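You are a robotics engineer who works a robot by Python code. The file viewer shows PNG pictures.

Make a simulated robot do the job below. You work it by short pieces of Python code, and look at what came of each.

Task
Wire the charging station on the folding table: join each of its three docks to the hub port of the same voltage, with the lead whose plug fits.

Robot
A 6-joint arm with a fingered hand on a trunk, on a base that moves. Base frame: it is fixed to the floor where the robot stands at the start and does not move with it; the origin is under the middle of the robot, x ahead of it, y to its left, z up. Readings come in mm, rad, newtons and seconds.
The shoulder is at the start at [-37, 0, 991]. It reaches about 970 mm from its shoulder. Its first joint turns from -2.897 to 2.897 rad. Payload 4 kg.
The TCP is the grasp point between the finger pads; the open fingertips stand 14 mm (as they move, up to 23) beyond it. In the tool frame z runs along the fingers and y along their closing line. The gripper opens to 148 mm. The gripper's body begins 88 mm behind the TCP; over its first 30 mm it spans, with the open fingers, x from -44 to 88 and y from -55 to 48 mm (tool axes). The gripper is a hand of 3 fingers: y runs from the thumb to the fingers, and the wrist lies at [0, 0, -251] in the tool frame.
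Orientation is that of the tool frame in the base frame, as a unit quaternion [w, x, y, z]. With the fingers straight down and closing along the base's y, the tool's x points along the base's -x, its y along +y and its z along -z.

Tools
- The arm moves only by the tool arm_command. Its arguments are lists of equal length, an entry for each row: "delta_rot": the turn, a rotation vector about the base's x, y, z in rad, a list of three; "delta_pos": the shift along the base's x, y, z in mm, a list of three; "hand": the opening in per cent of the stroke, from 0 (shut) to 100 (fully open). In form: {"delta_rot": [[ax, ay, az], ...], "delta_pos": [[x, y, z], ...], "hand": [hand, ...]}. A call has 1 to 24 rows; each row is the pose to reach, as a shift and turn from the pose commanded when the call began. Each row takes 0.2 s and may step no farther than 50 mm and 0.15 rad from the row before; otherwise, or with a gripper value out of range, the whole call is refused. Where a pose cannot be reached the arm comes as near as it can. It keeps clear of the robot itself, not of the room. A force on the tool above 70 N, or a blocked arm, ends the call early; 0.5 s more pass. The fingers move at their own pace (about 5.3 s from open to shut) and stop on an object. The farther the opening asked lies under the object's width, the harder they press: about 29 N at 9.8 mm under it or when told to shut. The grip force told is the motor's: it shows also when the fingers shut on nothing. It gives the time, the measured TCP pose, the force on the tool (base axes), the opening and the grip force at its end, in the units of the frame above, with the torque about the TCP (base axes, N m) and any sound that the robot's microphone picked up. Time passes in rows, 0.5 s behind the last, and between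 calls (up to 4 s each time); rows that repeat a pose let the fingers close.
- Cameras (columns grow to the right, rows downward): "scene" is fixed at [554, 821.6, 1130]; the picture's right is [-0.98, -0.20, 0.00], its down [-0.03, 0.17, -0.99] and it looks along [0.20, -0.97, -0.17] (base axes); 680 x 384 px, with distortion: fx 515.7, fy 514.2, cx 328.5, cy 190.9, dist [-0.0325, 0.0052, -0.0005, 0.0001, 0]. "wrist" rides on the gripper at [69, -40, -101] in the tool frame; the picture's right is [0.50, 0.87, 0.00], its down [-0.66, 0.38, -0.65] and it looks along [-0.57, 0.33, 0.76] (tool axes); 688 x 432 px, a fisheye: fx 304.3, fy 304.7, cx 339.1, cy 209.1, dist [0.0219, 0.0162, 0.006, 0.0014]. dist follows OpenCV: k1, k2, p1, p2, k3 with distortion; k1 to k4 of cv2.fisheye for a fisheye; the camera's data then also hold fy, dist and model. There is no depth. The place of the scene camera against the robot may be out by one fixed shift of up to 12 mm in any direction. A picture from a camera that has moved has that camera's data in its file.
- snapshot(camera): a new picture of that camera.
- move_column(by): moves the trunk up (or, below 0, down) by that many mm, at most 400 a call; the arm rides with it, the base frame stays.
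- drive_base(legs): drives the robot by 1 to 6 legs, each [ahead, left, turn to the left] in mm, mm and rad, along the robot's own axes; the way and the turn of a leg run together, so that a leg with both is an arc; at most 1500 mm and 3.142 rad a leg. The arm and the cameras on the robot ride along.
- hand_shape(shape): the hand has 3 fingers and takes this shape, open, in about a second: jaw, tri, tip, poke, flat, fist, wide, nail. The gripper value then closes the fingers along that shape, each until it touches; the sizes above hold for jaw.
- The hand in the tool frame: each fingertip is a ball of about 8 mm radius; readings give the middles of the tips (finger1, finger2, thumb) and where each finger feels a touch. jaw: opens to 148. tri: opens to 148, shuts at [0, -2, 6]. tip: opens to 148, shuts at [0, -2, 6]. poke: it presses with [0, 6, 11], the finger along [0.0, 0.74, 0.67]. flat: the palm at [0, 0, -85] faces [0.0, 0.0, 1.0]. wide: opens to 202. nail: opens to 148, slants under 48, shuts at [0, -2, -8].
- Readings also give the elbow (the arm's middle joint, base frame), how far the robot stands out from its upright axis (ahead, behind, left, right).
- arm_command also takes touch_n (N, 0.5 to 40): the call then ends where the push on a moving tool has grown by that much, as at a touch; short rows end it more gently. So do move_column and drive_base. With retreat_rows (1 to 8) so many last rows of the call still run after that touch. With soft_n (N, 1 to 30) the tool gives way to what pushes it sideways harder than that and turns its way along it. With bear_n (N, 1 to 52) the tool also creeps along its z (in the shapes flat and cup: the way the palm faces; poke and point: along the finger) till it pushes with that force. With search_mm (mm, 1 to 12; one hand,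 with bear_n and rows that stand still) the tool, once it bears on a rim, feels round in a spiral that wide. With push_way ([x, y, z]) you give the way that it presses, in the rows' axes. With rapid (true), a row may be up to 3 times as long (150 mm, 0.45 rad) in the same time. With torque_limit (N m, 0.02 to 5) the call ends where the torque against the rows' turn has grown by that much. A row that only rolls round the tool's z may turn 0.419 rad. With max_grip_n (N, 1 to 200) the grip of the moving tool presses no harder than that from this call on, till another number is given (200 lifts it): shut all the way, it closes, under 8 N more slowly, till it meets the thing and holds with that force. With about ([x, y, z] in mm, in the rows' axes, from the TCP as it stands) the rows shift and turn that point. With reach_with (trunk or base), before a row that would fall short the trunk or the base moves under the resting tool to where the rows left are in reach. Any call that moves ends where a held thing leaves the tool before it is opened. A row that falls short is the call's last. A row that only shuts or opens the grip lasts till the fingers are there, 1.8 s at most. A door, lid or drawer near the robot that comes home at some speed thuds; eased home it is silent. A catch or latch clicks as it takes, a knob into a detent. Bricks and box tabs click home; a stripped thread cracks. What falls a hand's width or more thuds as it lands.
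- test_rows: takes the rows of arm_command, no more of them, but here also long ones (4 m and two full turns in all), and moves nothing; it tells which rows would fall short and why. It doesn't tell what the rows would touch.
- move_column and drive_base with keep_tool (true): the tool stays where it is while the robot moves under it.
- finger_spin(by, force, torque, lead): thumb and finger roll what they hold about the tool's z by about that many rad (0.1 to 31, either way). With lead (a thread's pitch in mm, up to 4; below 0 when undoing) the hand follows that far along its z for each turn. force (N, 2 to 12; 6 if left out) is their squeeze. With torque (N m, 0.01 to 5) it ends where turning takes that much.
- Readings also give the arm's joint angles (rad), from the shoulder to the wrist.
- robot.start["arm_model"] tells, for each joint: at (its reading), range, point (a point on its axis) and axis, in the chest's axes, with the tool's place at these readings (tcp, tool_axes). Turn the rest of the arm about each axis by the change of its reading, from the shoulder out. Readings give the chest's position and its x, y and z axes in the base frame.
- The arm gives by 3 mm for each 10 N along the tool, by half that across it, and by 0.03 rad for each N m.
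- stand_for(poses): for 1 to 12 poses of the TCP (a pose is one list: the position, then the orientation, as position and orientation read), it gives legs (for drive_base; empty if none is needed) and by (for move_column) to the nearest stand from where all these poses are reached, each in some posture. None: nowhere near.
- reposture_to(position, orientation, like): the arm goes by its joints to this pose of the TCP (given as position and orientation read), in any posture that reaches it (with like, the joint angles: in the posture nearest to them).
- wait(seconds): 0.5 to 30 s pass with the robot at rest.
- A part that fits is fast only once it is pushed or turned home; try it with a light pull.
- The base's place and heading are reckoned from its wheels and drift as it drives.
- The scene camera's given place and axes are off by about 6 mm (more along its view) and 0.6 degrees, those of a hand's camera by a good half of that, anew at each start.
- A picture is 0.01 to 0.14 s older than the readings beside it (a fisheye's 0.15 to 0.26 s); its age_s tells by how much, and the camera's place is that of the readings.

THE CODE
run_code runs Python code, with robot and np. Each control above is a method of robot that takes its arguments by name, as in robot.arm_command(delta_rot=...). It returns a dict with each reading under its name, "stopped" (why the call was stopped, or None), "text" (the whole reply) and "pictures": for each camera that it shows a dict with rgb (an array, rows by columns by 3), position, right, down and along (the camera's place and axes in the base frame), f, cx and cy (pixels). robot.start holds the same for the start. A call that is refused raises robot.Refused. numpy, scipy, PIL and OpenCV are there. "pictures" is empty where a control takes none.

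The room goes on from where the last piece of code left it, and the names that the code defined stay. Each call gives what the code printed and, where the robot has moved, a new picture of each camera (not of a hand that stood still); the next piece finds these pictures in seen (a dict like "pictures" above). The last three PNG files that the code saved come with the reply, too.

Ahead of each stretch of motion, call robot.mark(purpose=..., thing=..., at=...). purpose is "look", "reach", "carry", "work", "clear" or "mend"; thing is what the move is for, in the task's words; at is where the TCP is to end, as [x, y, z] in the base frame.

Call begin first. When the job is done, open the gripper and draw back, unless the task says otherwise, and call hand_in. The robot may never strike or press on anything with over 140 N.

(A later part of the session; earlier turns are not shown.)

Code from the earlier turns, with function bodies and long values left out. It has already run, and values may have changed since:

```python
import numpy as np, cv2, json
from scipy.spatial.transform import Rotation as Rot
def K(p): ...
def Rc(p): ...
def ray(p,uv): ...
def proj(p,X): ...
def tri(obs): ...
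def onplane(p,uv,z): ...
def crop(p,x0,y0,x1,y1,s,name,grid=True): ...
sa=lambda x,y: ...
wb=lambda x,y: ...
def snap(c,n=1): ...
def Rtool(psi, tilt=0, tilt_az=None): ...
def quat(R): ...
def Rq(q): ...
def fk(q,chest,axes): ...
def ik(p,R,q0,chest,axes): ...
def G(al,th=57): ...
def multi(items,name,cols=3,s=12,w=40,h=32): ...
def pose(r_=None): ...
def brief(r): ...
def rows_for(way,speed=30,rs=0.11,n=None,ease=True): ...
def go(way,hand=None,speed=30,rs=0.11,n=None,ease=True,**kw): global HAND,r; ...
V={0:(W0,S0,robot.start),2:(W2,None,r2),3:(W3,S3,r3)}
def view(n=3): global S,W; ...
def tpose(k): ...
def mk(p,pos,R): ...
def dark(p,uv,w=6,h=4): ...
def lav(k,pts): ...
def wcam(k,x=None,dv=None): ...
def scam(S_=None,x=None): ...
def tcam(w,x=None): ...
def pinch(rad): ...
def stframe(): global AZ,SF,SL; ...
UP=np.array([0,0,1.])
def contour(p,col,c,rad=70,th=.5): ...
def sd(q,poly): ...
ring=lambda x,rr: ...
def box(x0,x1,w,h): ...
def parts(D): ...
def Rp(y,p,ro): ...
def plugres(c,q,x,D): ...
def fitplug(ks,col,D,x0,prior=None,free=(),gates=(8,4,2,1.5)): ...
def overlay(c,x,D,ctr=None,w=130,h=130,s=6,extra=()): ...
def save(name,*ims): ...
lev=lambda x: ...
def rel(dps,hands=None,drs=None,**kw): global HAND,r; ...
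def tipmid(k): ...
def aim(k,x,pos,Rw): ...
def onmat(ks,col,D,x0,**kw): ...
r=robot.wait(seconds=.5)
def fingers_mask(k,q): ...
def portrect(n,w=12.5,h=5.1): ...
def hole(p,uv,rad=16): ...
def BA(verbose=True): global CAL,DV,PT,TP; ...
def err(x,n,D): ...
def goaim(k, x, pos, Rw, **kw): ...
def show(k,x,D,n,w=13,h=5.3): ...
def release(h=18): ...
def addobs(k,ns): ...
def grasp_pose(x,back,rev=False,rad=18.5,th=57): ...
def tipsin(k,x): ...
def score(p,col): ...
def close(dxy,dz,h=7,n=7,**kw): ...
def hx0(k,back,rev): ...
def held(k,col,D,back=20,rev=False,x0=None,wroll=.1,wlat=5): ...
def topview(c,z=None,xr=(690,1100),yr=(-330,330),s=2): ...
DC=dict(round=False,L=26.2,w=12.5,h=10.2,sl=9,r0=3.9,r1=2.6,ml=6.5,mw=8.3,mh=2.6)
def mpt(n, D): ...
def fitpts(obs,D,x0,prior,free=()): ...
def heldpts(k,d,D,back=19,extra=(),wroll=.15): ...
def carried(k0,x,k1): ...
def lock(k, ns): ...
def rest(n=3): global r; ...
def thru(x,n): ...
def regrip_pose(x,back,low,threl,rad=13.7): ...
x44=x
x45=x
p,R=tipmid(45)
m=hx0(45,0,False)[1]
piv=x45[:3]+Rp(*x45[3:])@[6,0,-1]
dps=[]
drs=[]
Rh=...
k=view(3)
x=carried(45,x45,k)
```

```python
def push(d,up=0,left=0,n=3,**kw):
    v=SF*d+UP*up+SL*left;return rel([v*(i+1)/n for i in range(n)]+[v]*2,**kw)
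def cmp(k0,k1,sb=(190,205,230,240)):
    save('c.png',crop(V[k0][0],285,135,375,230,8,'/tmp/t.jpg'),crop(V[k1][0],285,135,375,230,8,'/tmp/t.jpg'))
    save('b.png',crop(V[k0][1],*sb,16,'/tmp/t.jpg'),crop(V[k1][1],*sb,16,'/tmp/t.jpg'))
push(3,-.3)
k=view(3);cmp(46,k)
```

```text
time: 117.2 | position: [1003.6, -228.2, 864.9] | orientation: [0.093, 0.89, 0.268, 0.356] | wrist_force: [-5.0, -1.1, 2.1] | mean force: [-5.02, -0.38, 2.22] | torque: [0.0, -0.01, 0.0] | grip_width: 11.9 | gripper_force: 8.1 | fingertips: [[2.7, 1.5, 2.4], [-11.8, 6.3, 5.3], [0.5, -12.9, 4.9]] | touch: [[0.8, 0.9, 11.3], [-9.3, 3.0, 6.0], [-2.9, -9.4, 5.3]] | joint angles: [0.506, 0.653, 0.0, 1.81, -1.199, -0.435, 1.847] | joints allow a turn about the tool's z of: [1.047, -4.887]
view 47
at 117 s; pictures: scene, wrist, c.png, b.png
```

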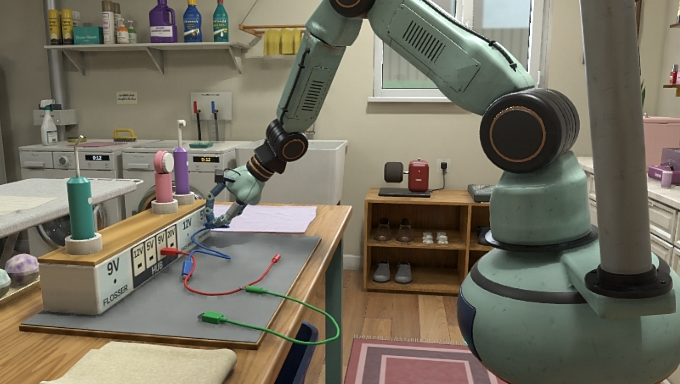

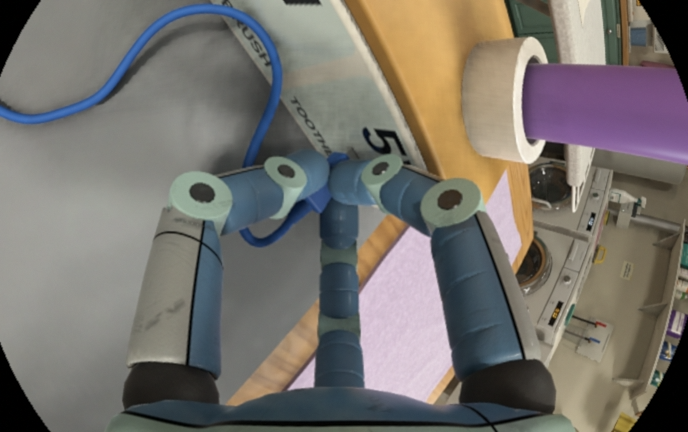

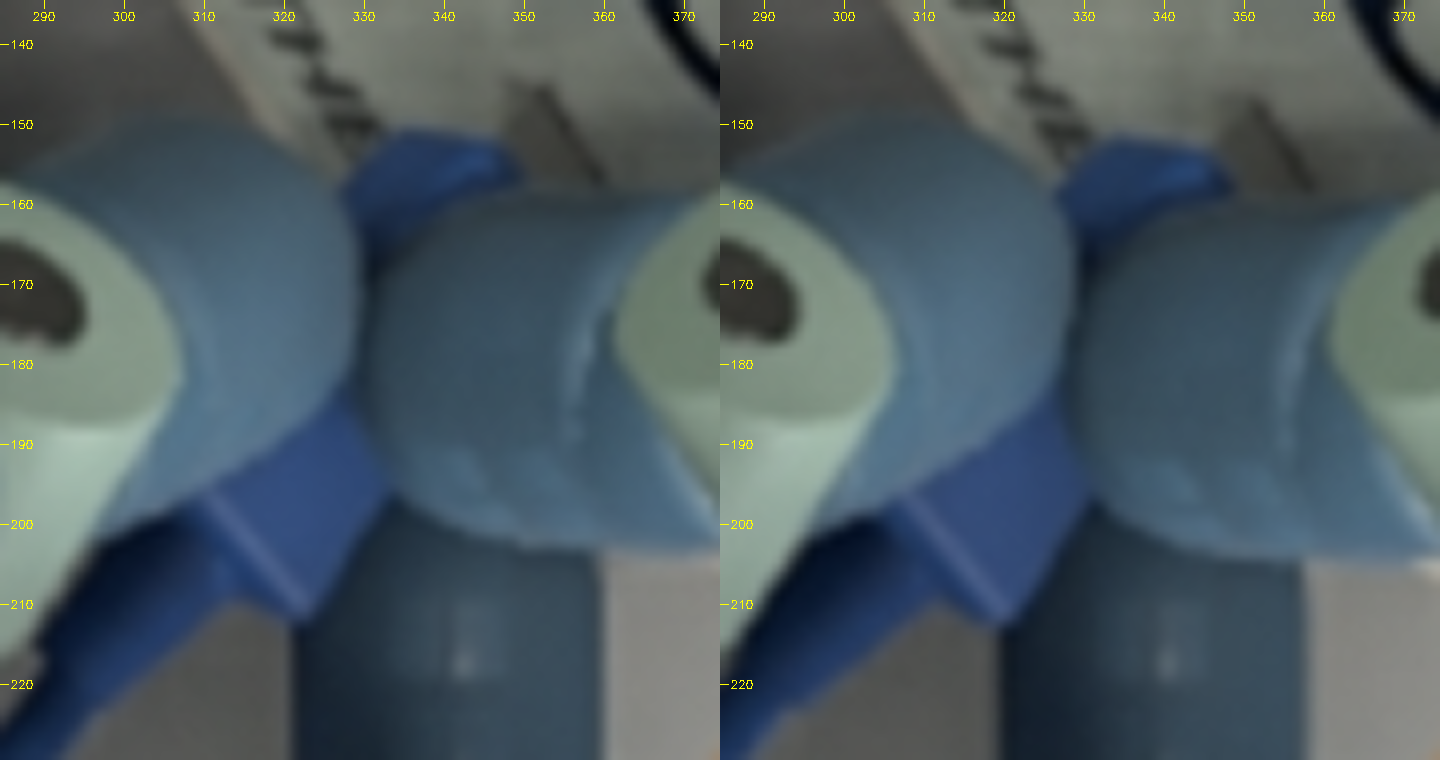

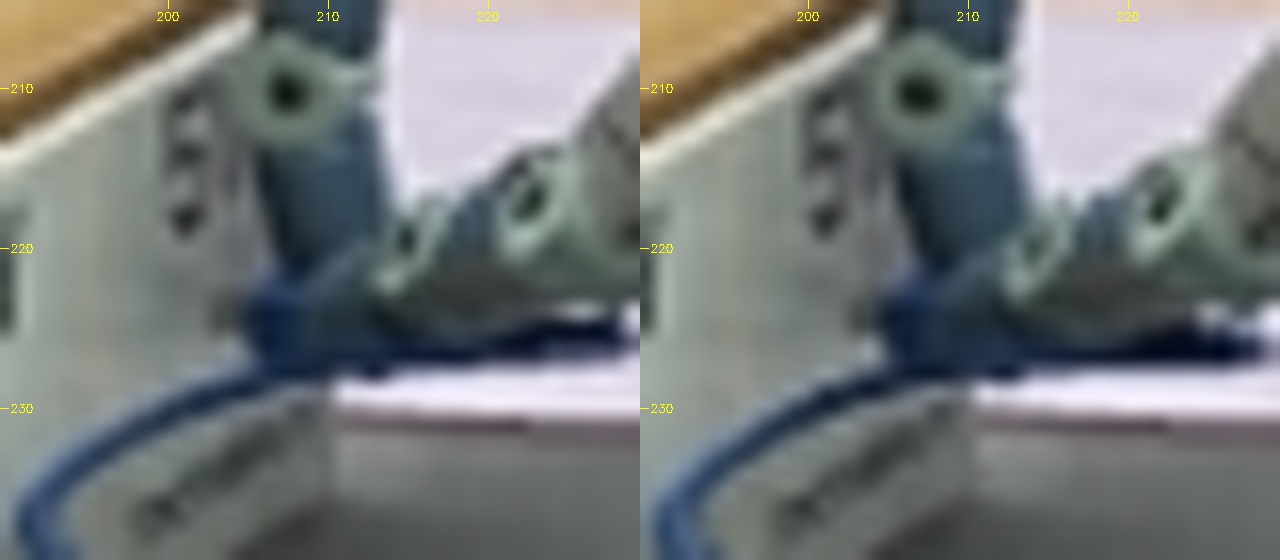

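```python
push(2.5,-.3,n=2)
k=view(3);cmp(47,k)
```

```text
time: 118.3 | position: [1005.2, -226.9, 864.7] | orientation: [0.095, 0.891, 0.267, 0.355] | wrist_force: [-7.9, -1.4, 1.8] | mean force: [-7.19, -1.04, 2.5] | torque: [0.0, 0.02, 0.0] | grip_width: 11.9 | gripper_force: 8.1 | fingertips: [[2.7, 1.5, 2.4], [-11.9, 6.8, 6.1], [0.5, -12.9, 4.9]] | touch: [[0.8, 0.3, 11.4], [-10.0, 1.3, 6.9], [-2.9, -8.8, 4.9]] | joint angles: [0.504, 0.653, 0.0, 1.805, -1.206, -0.429, 1.857] | joints allow a turn about the tool's z of: [1.047, -4.887]
view 48
at 118 s; pictures: scene, wrist, c.png, b.png
```

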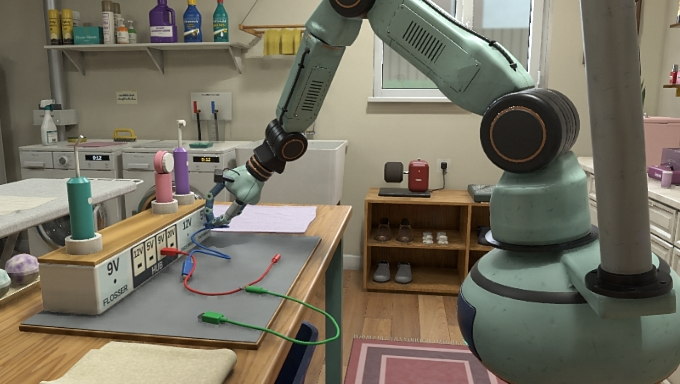

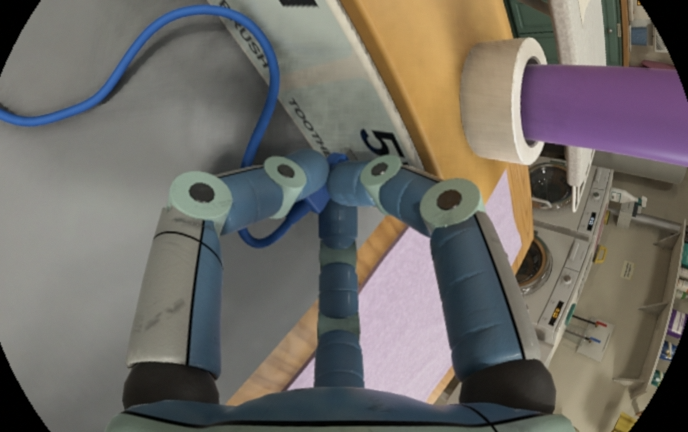

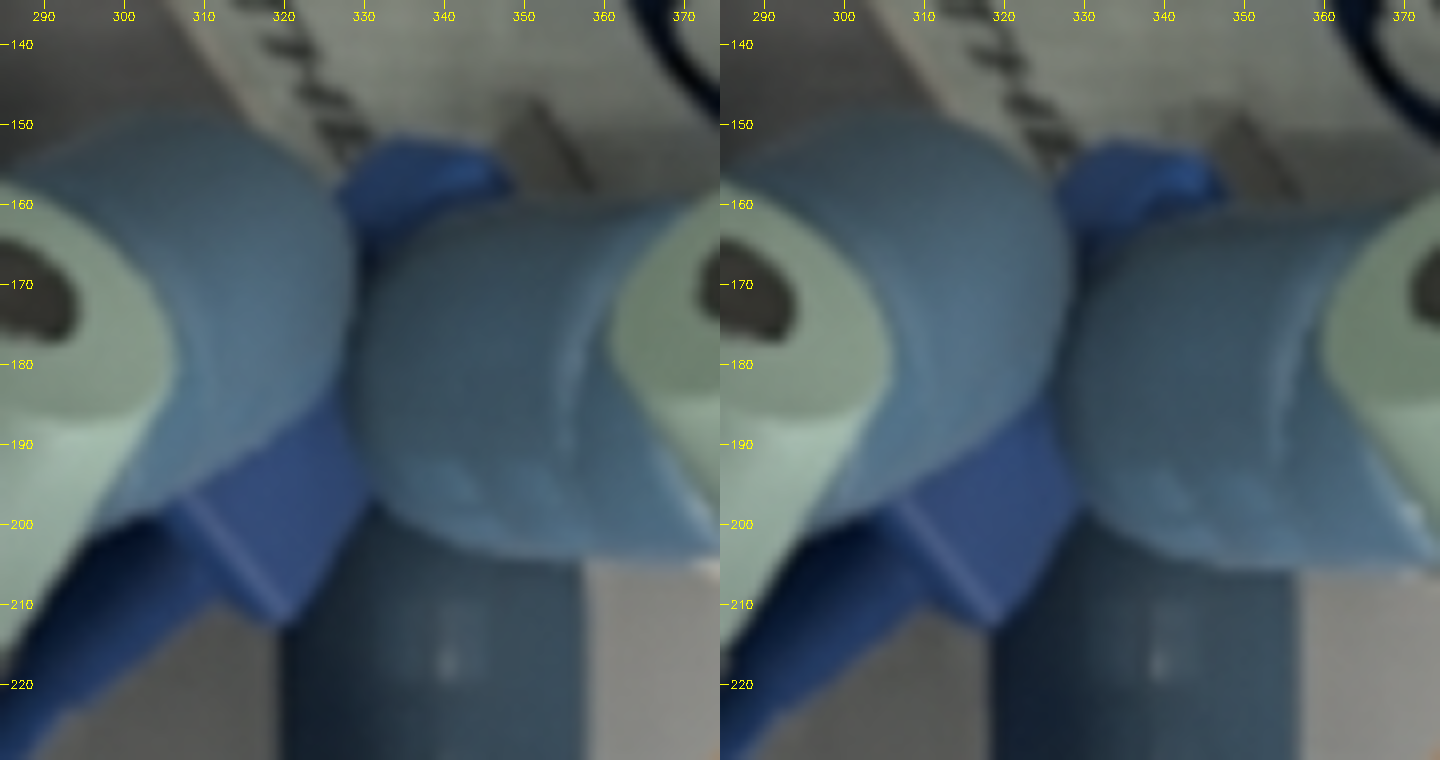

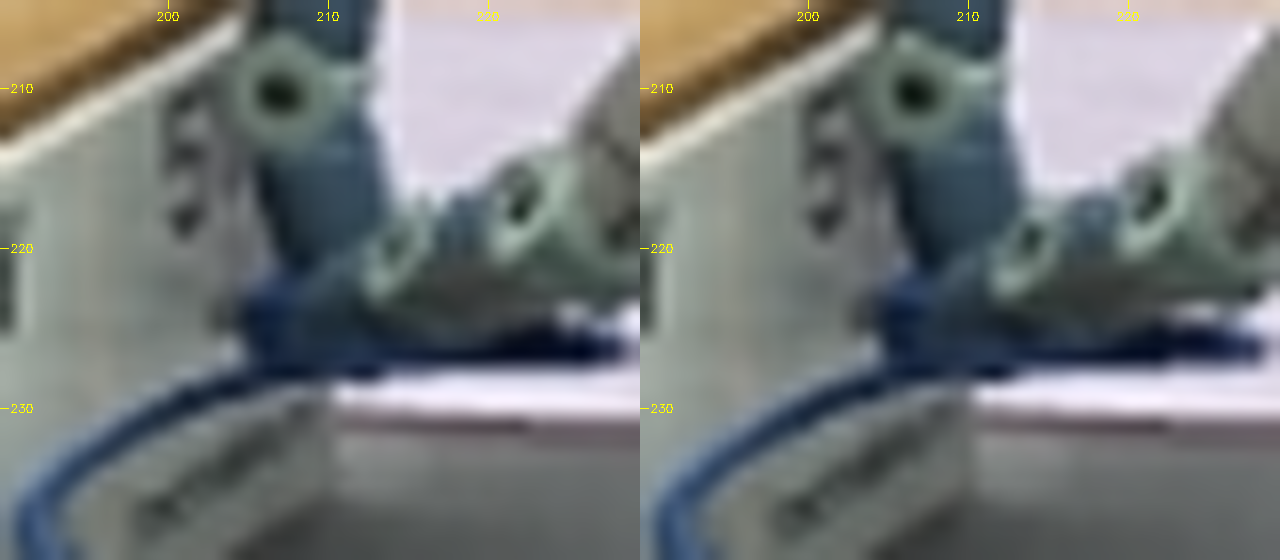

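```python
push(3,-.3,-.2,n=2)
k=view(3);cmp(48,k)
```

```text
time: 119.2 | position: [1006.4, -227.7, 863.6] | orientation: [0.096, 0.891, 0.267, 0.355] | wrist_force: [-9.6, -0.7, 3.1] | mean force: [-10.14, -1.88, 4.25] | torque: [0.01, 0.05, -0.05] | grip_width: 11.9 | gripper_force: 8.2 | fingertips: [[3.1, 2.8, 2.5], [-13.0, 7.5, 5.0], [0.5, -12.9, 4.9]] | touch: [[1.1, -0.3, 10.8], [-10.4, 1.6, 5.7], [-2.6, -9.0, 5.1]] | joint angles: [0.503, 0.658, 0.0, 1.798, -1.211, -0.428, 1.864] | joints allow a turn about the tool's z of: [1.047, -4.887]
view 49
at 119 s; pictures: scene, wrist, c.png, b.png
```

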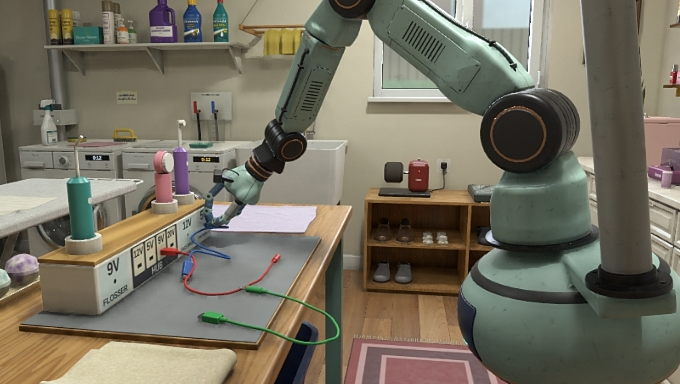

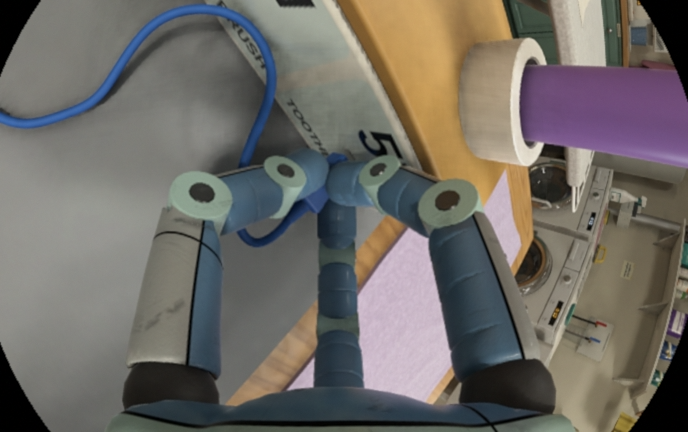

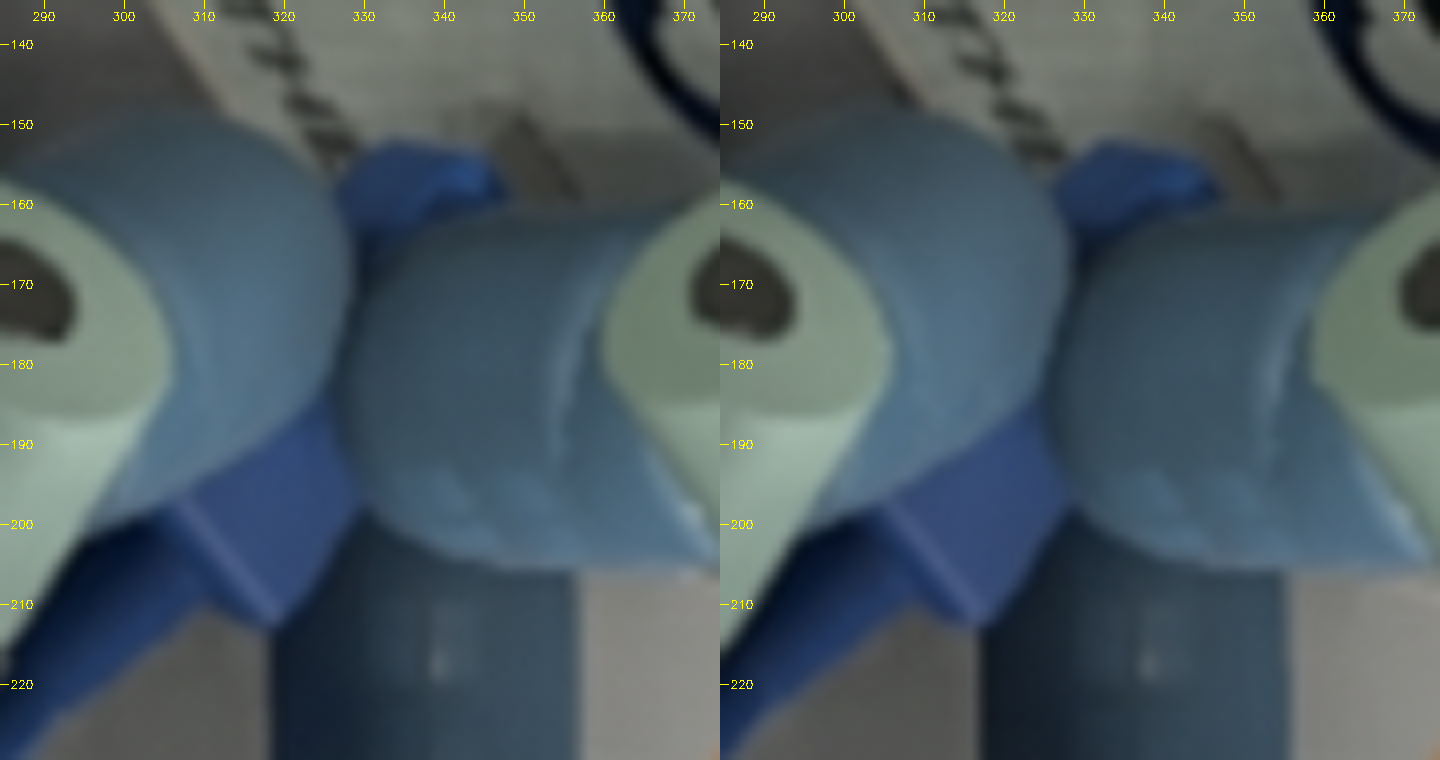

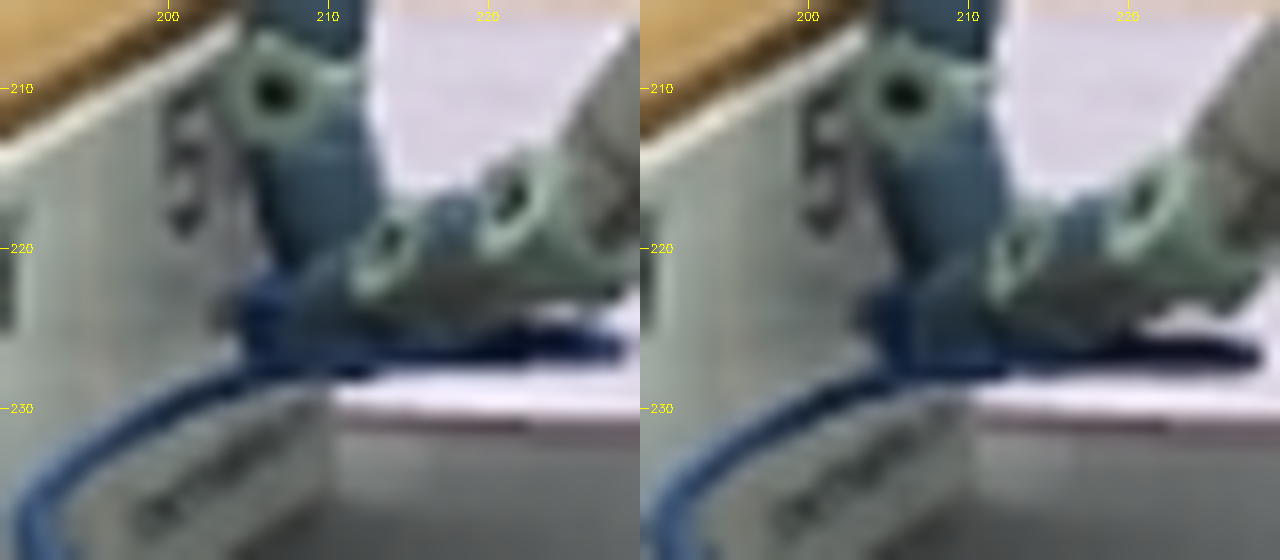

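```python
push(3,.2,-.4,n=2)
k=view(3);cmp(49,k)
```

```text
time: 120.1 | position: [1010.3, -227.4, 864.3] | orientation: [0.095, 0.89, 0.268, 0.356] | wrist_force: [-8.7, -0.5, 4.4] | mean force: [-9.78, 0.24, 4.99] | torque: [0.01, -0.08, 0.05] | grip_width: 12.1 | gripper_force: 8.1 | fingertips: [[3.8, 1.7, 2.3], [-11.8, 7.2, 4.8], [0.5, -12.9, 4.9]] | touch: [[2.7, -0.1, 11.0], [-10.2, 2.0, 5.4], [-3.6, -7.8, 5.3]] | joint angles: [0.501, 0.661, 0.0, 1.789, -1.215, -0.428, 1.868] | joints allow a turn about the tool's z of: [1.047, -4.887]
view 50
at 120 s; pictures: scene, wrist, c.png, b.png
```

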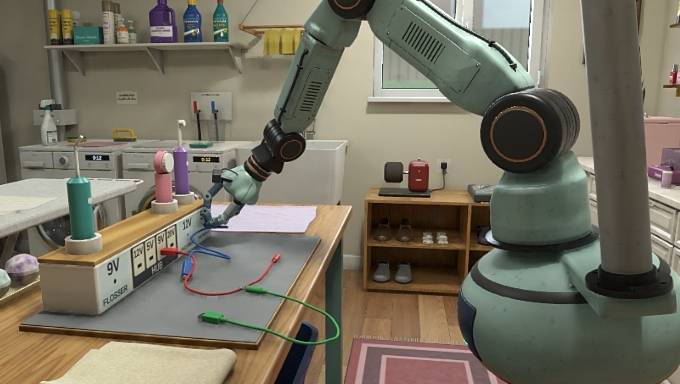

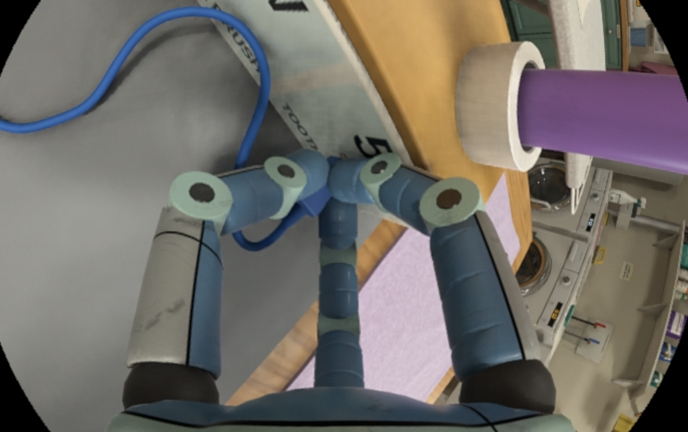

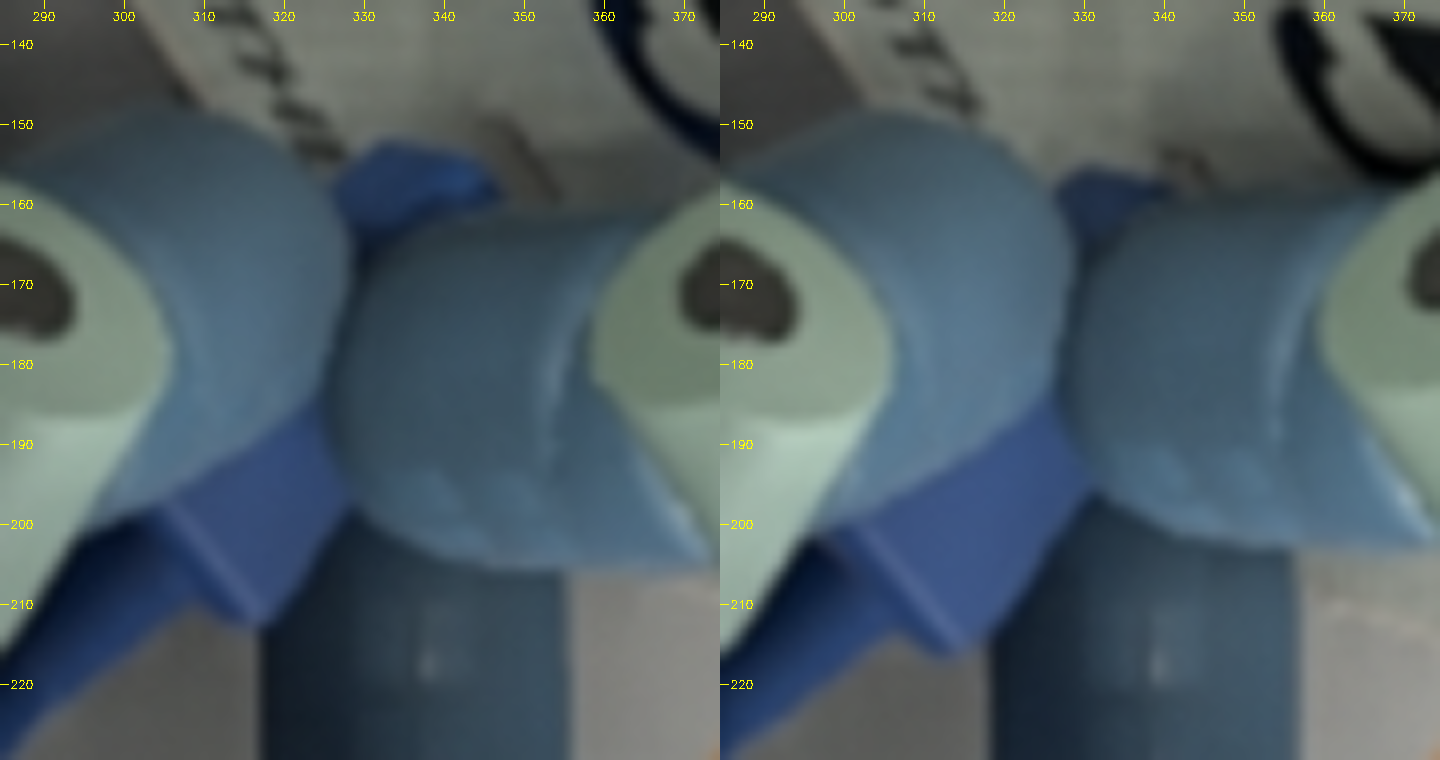

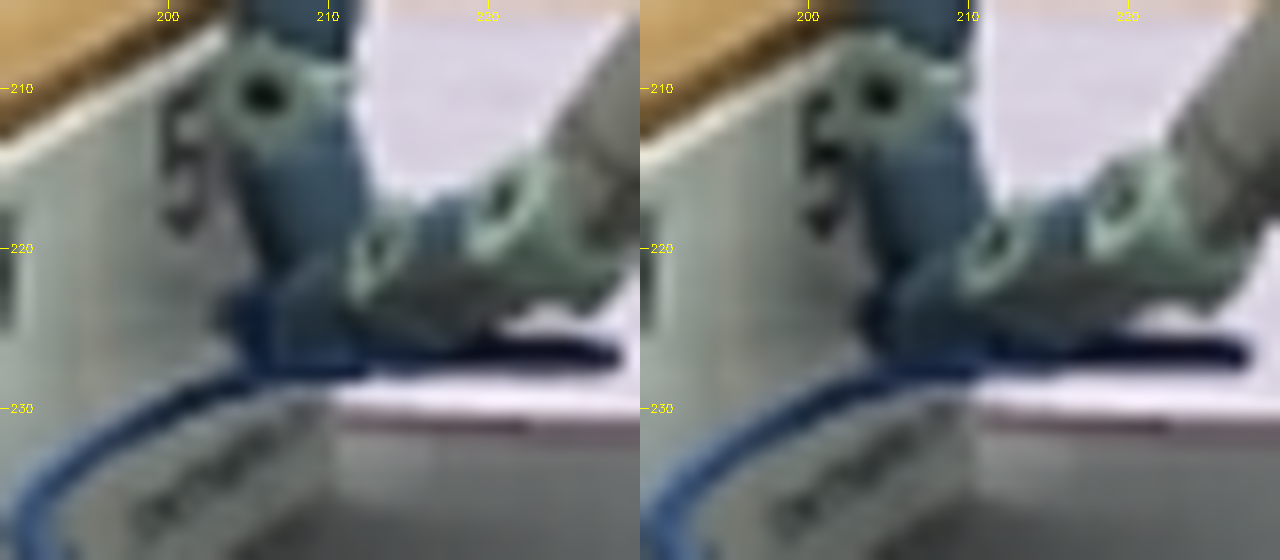

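```python
robot.mark(purpose='reach',thing='blue lead, dock plug: grip anew to press it home',at=[998,-228,856])
ds=[(-4,.3,0),(-7.5,.8,0),(-8.5,1,0),(-11,1.5,4),(-15,2,10),(-18,2,16),(-20,2,22),(-21,2,28),(-21,2,31),(-21,2,31)]
rel([SF*a+UP*b for a,b,c in ds],[0,0]+[15]*8,[-SL*np.radians(c) for a,b,c in ds])
k=view(3);crop(W,260,125,390,255,8,'c.png');crop(S,185,200,245,250,16,'b.png')
```

```text
time: 122.4 | position: [993.8, -229.2, 865.1] | orientation: [0.152, 0.764, 0.226, 0.585] | wrist_force: [0.7, -0.2, -0.4] | torque: [0.03, 0.01, 0.01] | grip_width: 20.9 | gripper_force: 0.1 | fingertips: [[16.8, 8.3, 6.2], [-17.2, 10.1, 6.0], [-0.2, -18.7, 5.3]] | joint angles: [0.578, 0.85, 0.0, 1.967, -0.641, -1.19, 1.218] | joints allow a turn about the tool's z of: [1.745, -4.189]
view 51
at 123 s; pictures: scene, wrist, c.png, b.png
```

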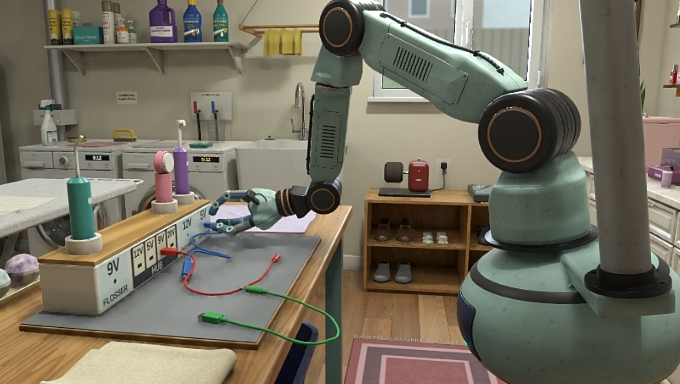

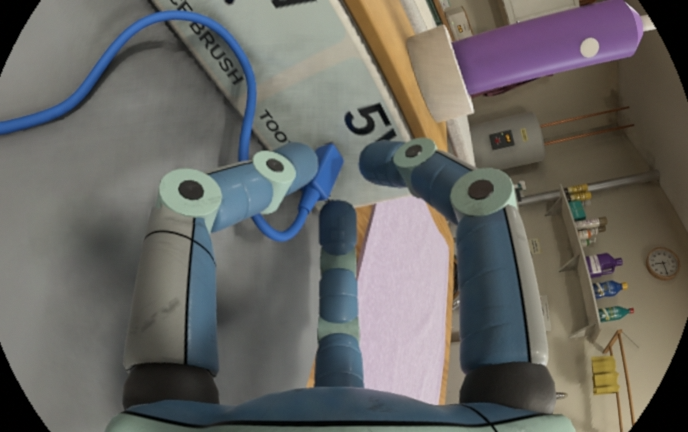

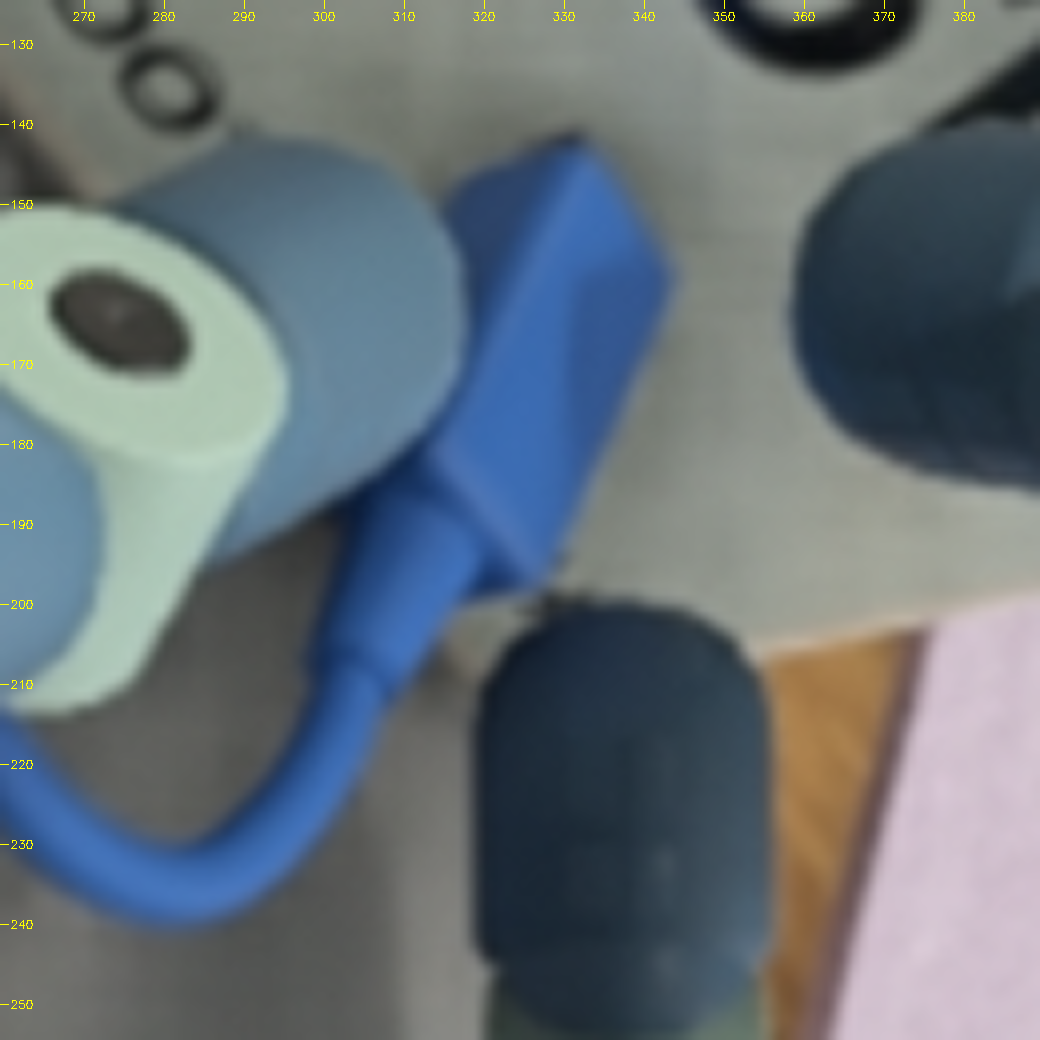

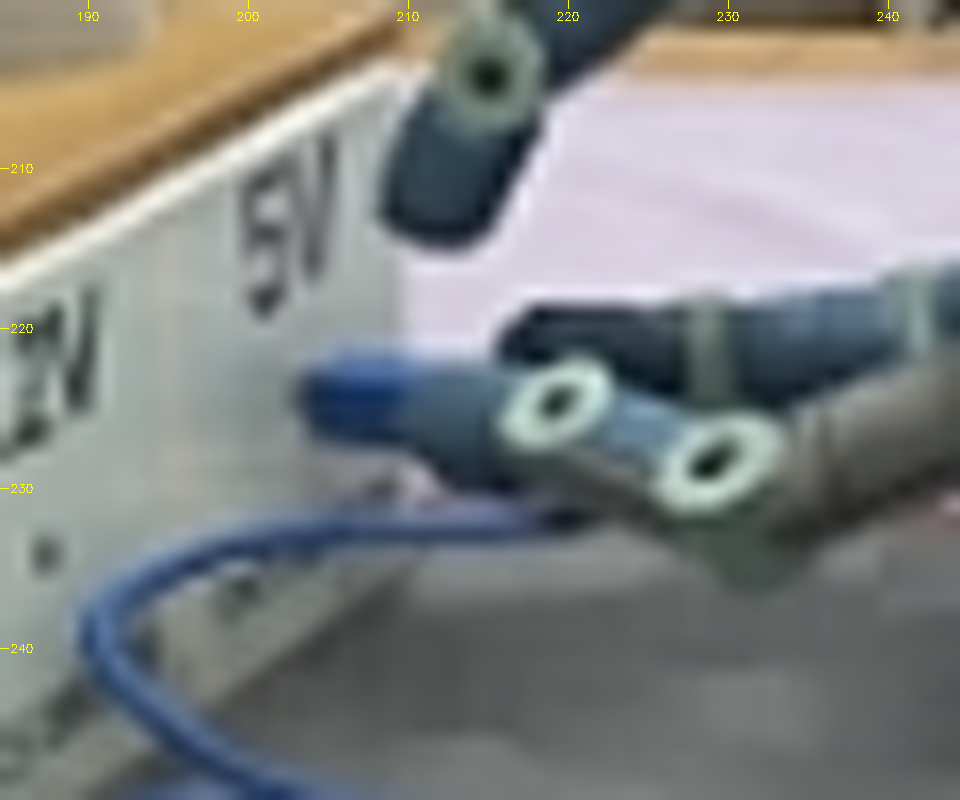

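```python
x,_=fitpts([(wcam(51),dict(RLT=(312.5,181.5),FLT=(331.7,142),FRT=(344.3,158.5),RRT=(326.7,199),FLB=(318,146.7),SRE=(303.5,208)))],DC,np.r_[PT['d5']-SF*2,AZ,3,0],lambda x:thru(x,'d5'))
err(x,'d5',DC);tipsin(51,x);x51=x
xs=np.r_[x[:3],x[3],x[4],0]
tgt,Rg=regrip_pose(xs,20,-6.5,72,12.8);Rg=G(AZ,74);print(tgt,pose()[0])
go([(tgt,Rg)],speed=3,rs=.07)
k=rest(2);show(k,x51,DC,'d5',9.2,3.4);tipsin(k,x51)
```

```text
fit [1025.62 -227.44  851.98    6.27    9.23   -2.27] res [-0.5  0.4  0.4  0.4  0.4  0.4  0.1 -0.5 -0.6 -0.3  0.4 -0.3  0.3 -0.1]
tip vs port: ahead 5.39 left 0.66 up 0.78 | yaw 3.8 pitch 9.2 roll -2.3
tips in plug frame [[-15.6, 1.8, 31.4], [-29.0, -15.6, 5.4], [-27.3, 17.8, 6.3]]
[1002.11 -230.03  849.6 ] [ 993.8 -229.2  865.1]
time: 125.1 | position: [1001.8, -231.5, 849.1] | orientation: [0.142, 0.765, 0.226, 0.585] | wrist_force: [0.3, -0.5, 0.4] | torque: [-0.01, -0.01, 0.03] | grip_width: 22.1 | gripper_force: 0.1 | fingertips: [[16.8, 8.3, 6.2], [-17.2, 10.1, 6.0], [-0.2, -18.7, 5.3]] | joint angles: [0.574, 0.894, 0.0, 1.911, -0.656, -1.182, 1.246] | joints allow a turn about the tool's z of: [1.745, -4.189]
time: 125.6 | position: [1001.8, -231.6, 849.2] | orientation: [0.142, 0.765, 0.226, 0.585] | wrist_force: [-0.9, 0.6, 0.6] | mean force: [-0.28, -0.17, 0.36] | torque: [0.01, 0.02, 0.01] | grip_width: 22.1 | gripper_force: 0.1 | fingertips: [[16.8, 8.3, 6.2], [-17.2, 10.1, 6.0], [-0.2, -18.7, 5.3]] | joint angles: [0.574, 0.894, 0.0, 1.911, -0.654, -1.182, 1.246]
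view 52
tips in plug frame [[-9.9, -1.3, 15.5], [-23.2, -18.4, -10.7], [-21.8, 15.0, -9.2]]
at 126 s; pictures: scene, wrist, a.png
```

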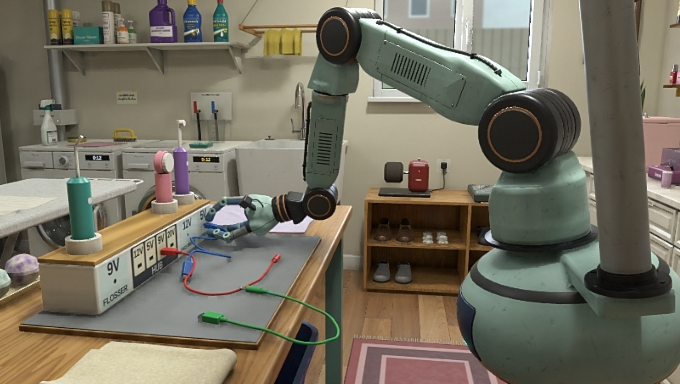

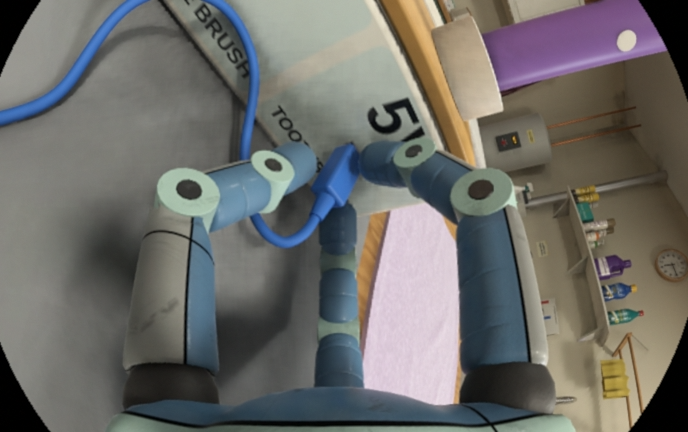

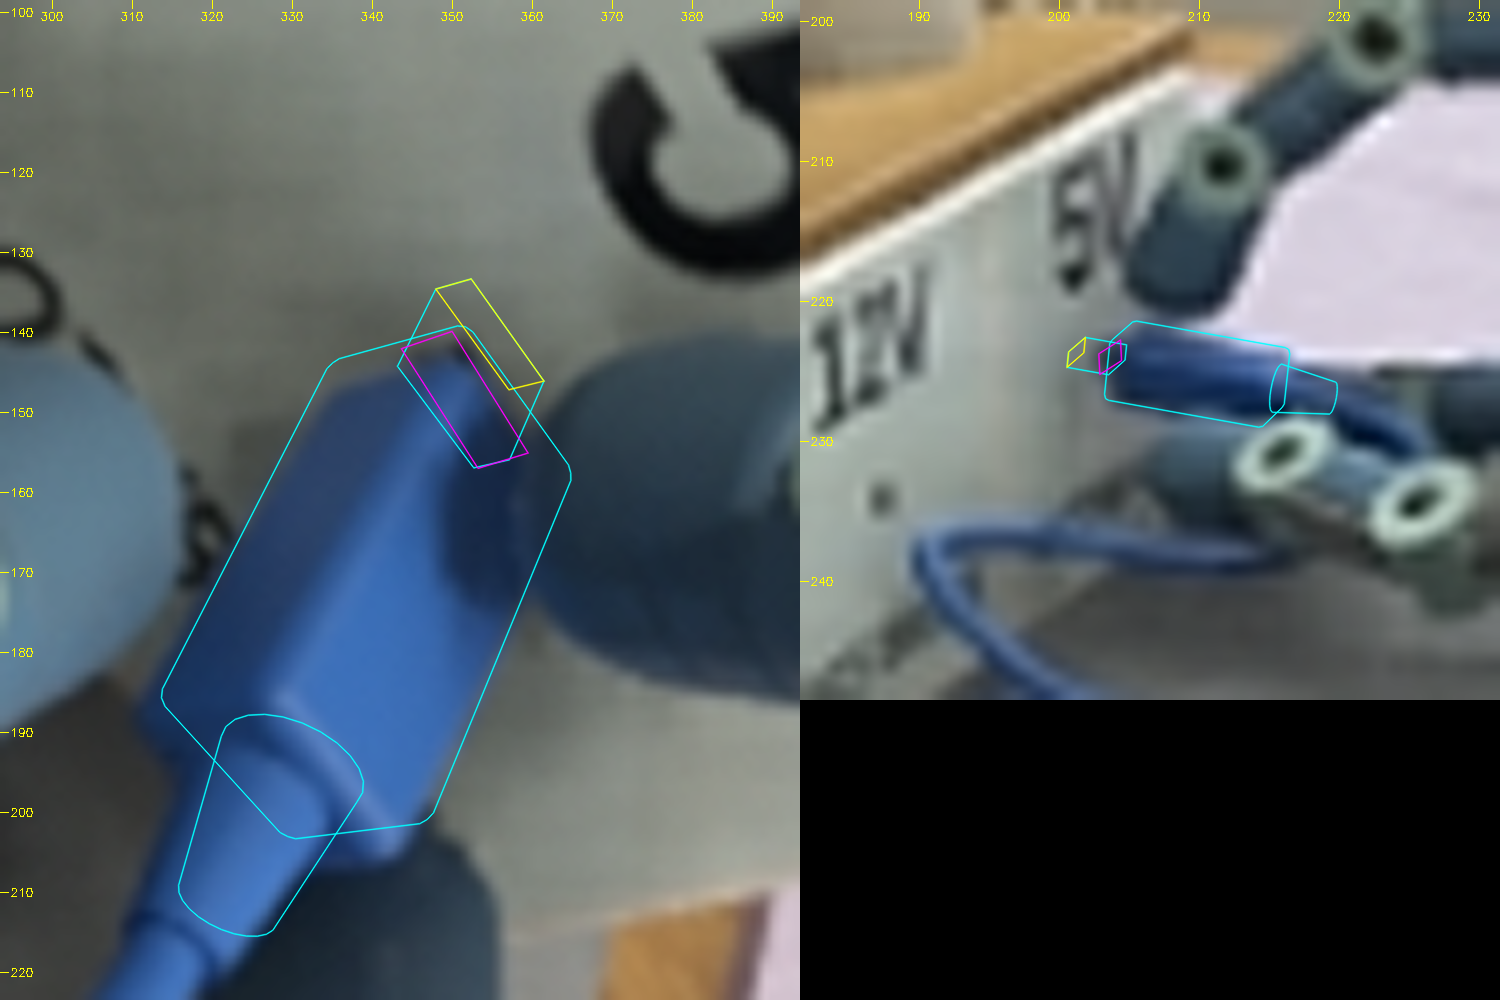

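```python
rel([SL*1.5,SL*2+UP*1.2,SL*2.6+UP*3,SL*2.6+UP*3.2,SL*2.6+UP*3.2,SL*2.6+UP*3.2],[0]*6,max_grip_n=20)
k=view(2);crop(W,260,125,390,255,8,'c.png');crop(S,185,200,245,250,16,'b.png')
```

```text
time: 127.2 | position: [1003.9, -226.9, 852.0] | orientation: [0.142, 0.765, 0.226, 0.585] | wrist_force: [2.6, -1.0, 1.0] | mean force: [1.2, -1.48, 0.72] | torque: [0.02, -0.03, -0.02] | grip_width: 10.2 | gripper_force: 20.2 | fingertips: [[8.3, 5.0, 5.0], [-10.0, 8.0, 5.9], [0.1, -12.0, 5.0]] | touch: [[4.5, 3.4, 6.1], [-8.0, 3.8, 6.0], [-2.2, -8.3, 5.5]] | joint angles: [0.567, 0.883, 0.0, 1.922, -0.646, -1.182, 1.243] | joints allow a turn about the tool's z of: [1.745, -4.189]
view 53
at 128 s; pictures: scene, wrist, c.png, b.png
```

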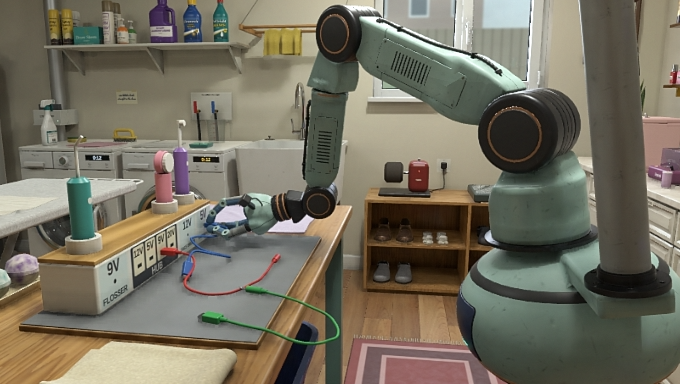

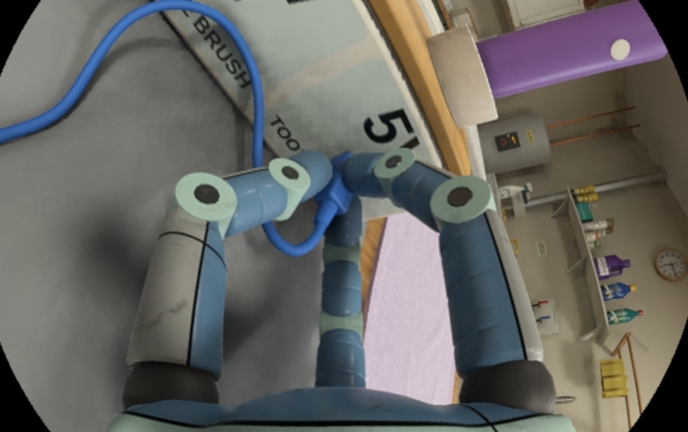

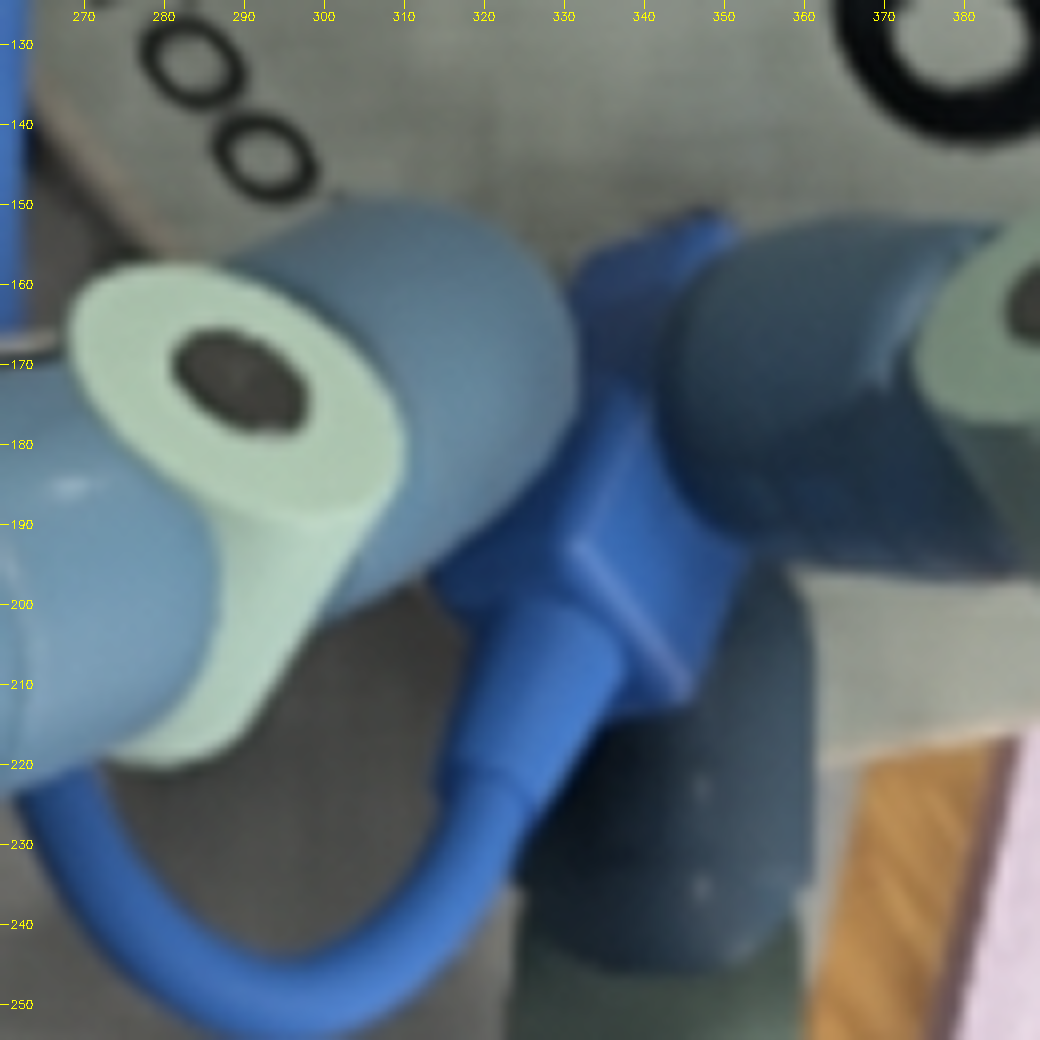

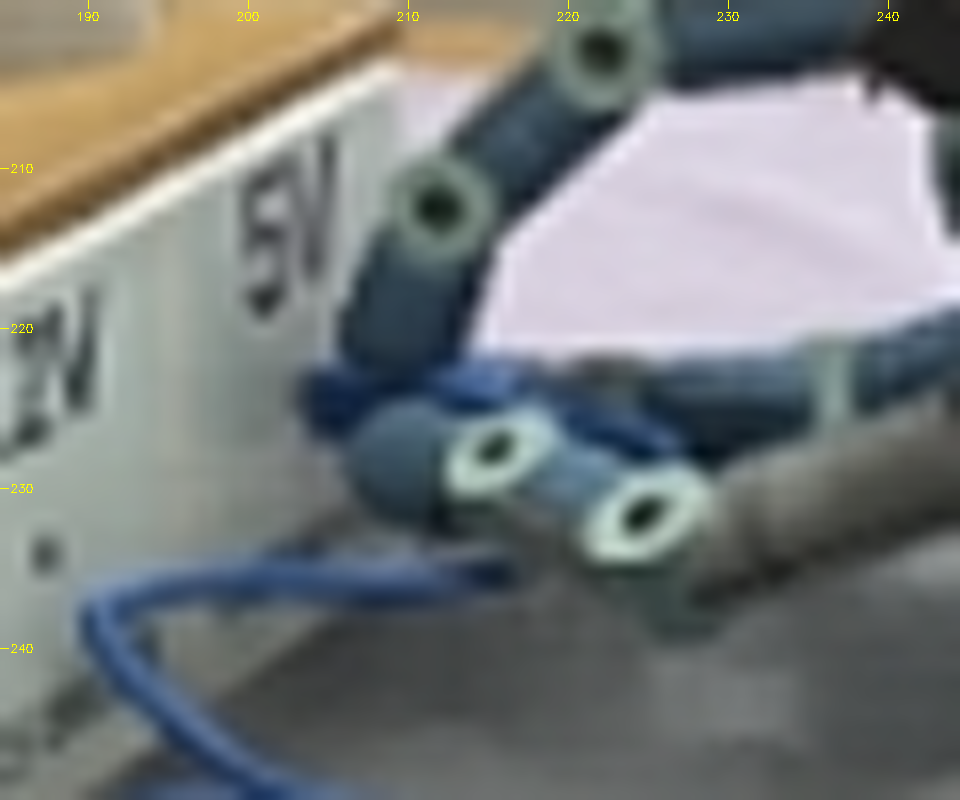

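```python
robot.mark(purpose='work',thing='blue lead, dock plug into the 5V toothbrush dock',at=(pose()[0]+SF*3).tolist())
rel([SF*d-SL*.8 for d in np.arange(2,18.1,2)],touch_n=17)
k=rest(2);cmp(53,k)
```

```text
time: 129.8 | position: [1007.4, -227.2, 855.0] | orientation: [0.143, 0.766, 0.225, 0.585] | wrist_force: [-4.6, -1.5, 6.1] | torque: [0.03, -0.11, 0.01] | grip_width: 10.9 | gripper_force: 20.3 | fingertips: [[5.9, 4.5, 2.7], [-9.7, 8.5, 6.0], [-0.3, -11.4, 5.1]] | touch: [[2.2, 3.8, 9.2], [-6.6, 4.7, 5.9], [-1.6, -6.2, 4.8]] | joint angles: [0.564, 0.88, 0.0, 1.913, -0.644, -1.168, 1.25] | joints allow a turn about the tool's z of: [1.745, -4.189] | stopped in row 7: the force on the tool changed by as much as was asked; the commanded pose now lies on the row's line, as far along as the tool got
time: 130.4 | position: [1007.4, -227.2, 855.0] | orientation: [0.143, 0.766, 0.225, 0.585] | wrist_force: [-2.8, -1.2, 6.4] | mean force: [-3.51, -1.6, 5.21] | torque: [0.02, -0.09, -0.01] | grip_width: 10.9 | gripper_force: 20.7 | fingertips: [[5.9, 4.5, 2.7], [-9.7, 8.5, 6.0], [-0.3, -11.4, 5.1]] | touch: [[2.4, 4.6, 9.8], [-7.0, 4.4, 5.7], [-2.7, -7.0, 5.0]] | joint angles: [0.562, 0.88, 0.0, 1.913, -0.644, -1.168, 1.25]
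view 54
at 131 s; pictures: scene, wrist, c.png, b.png
```

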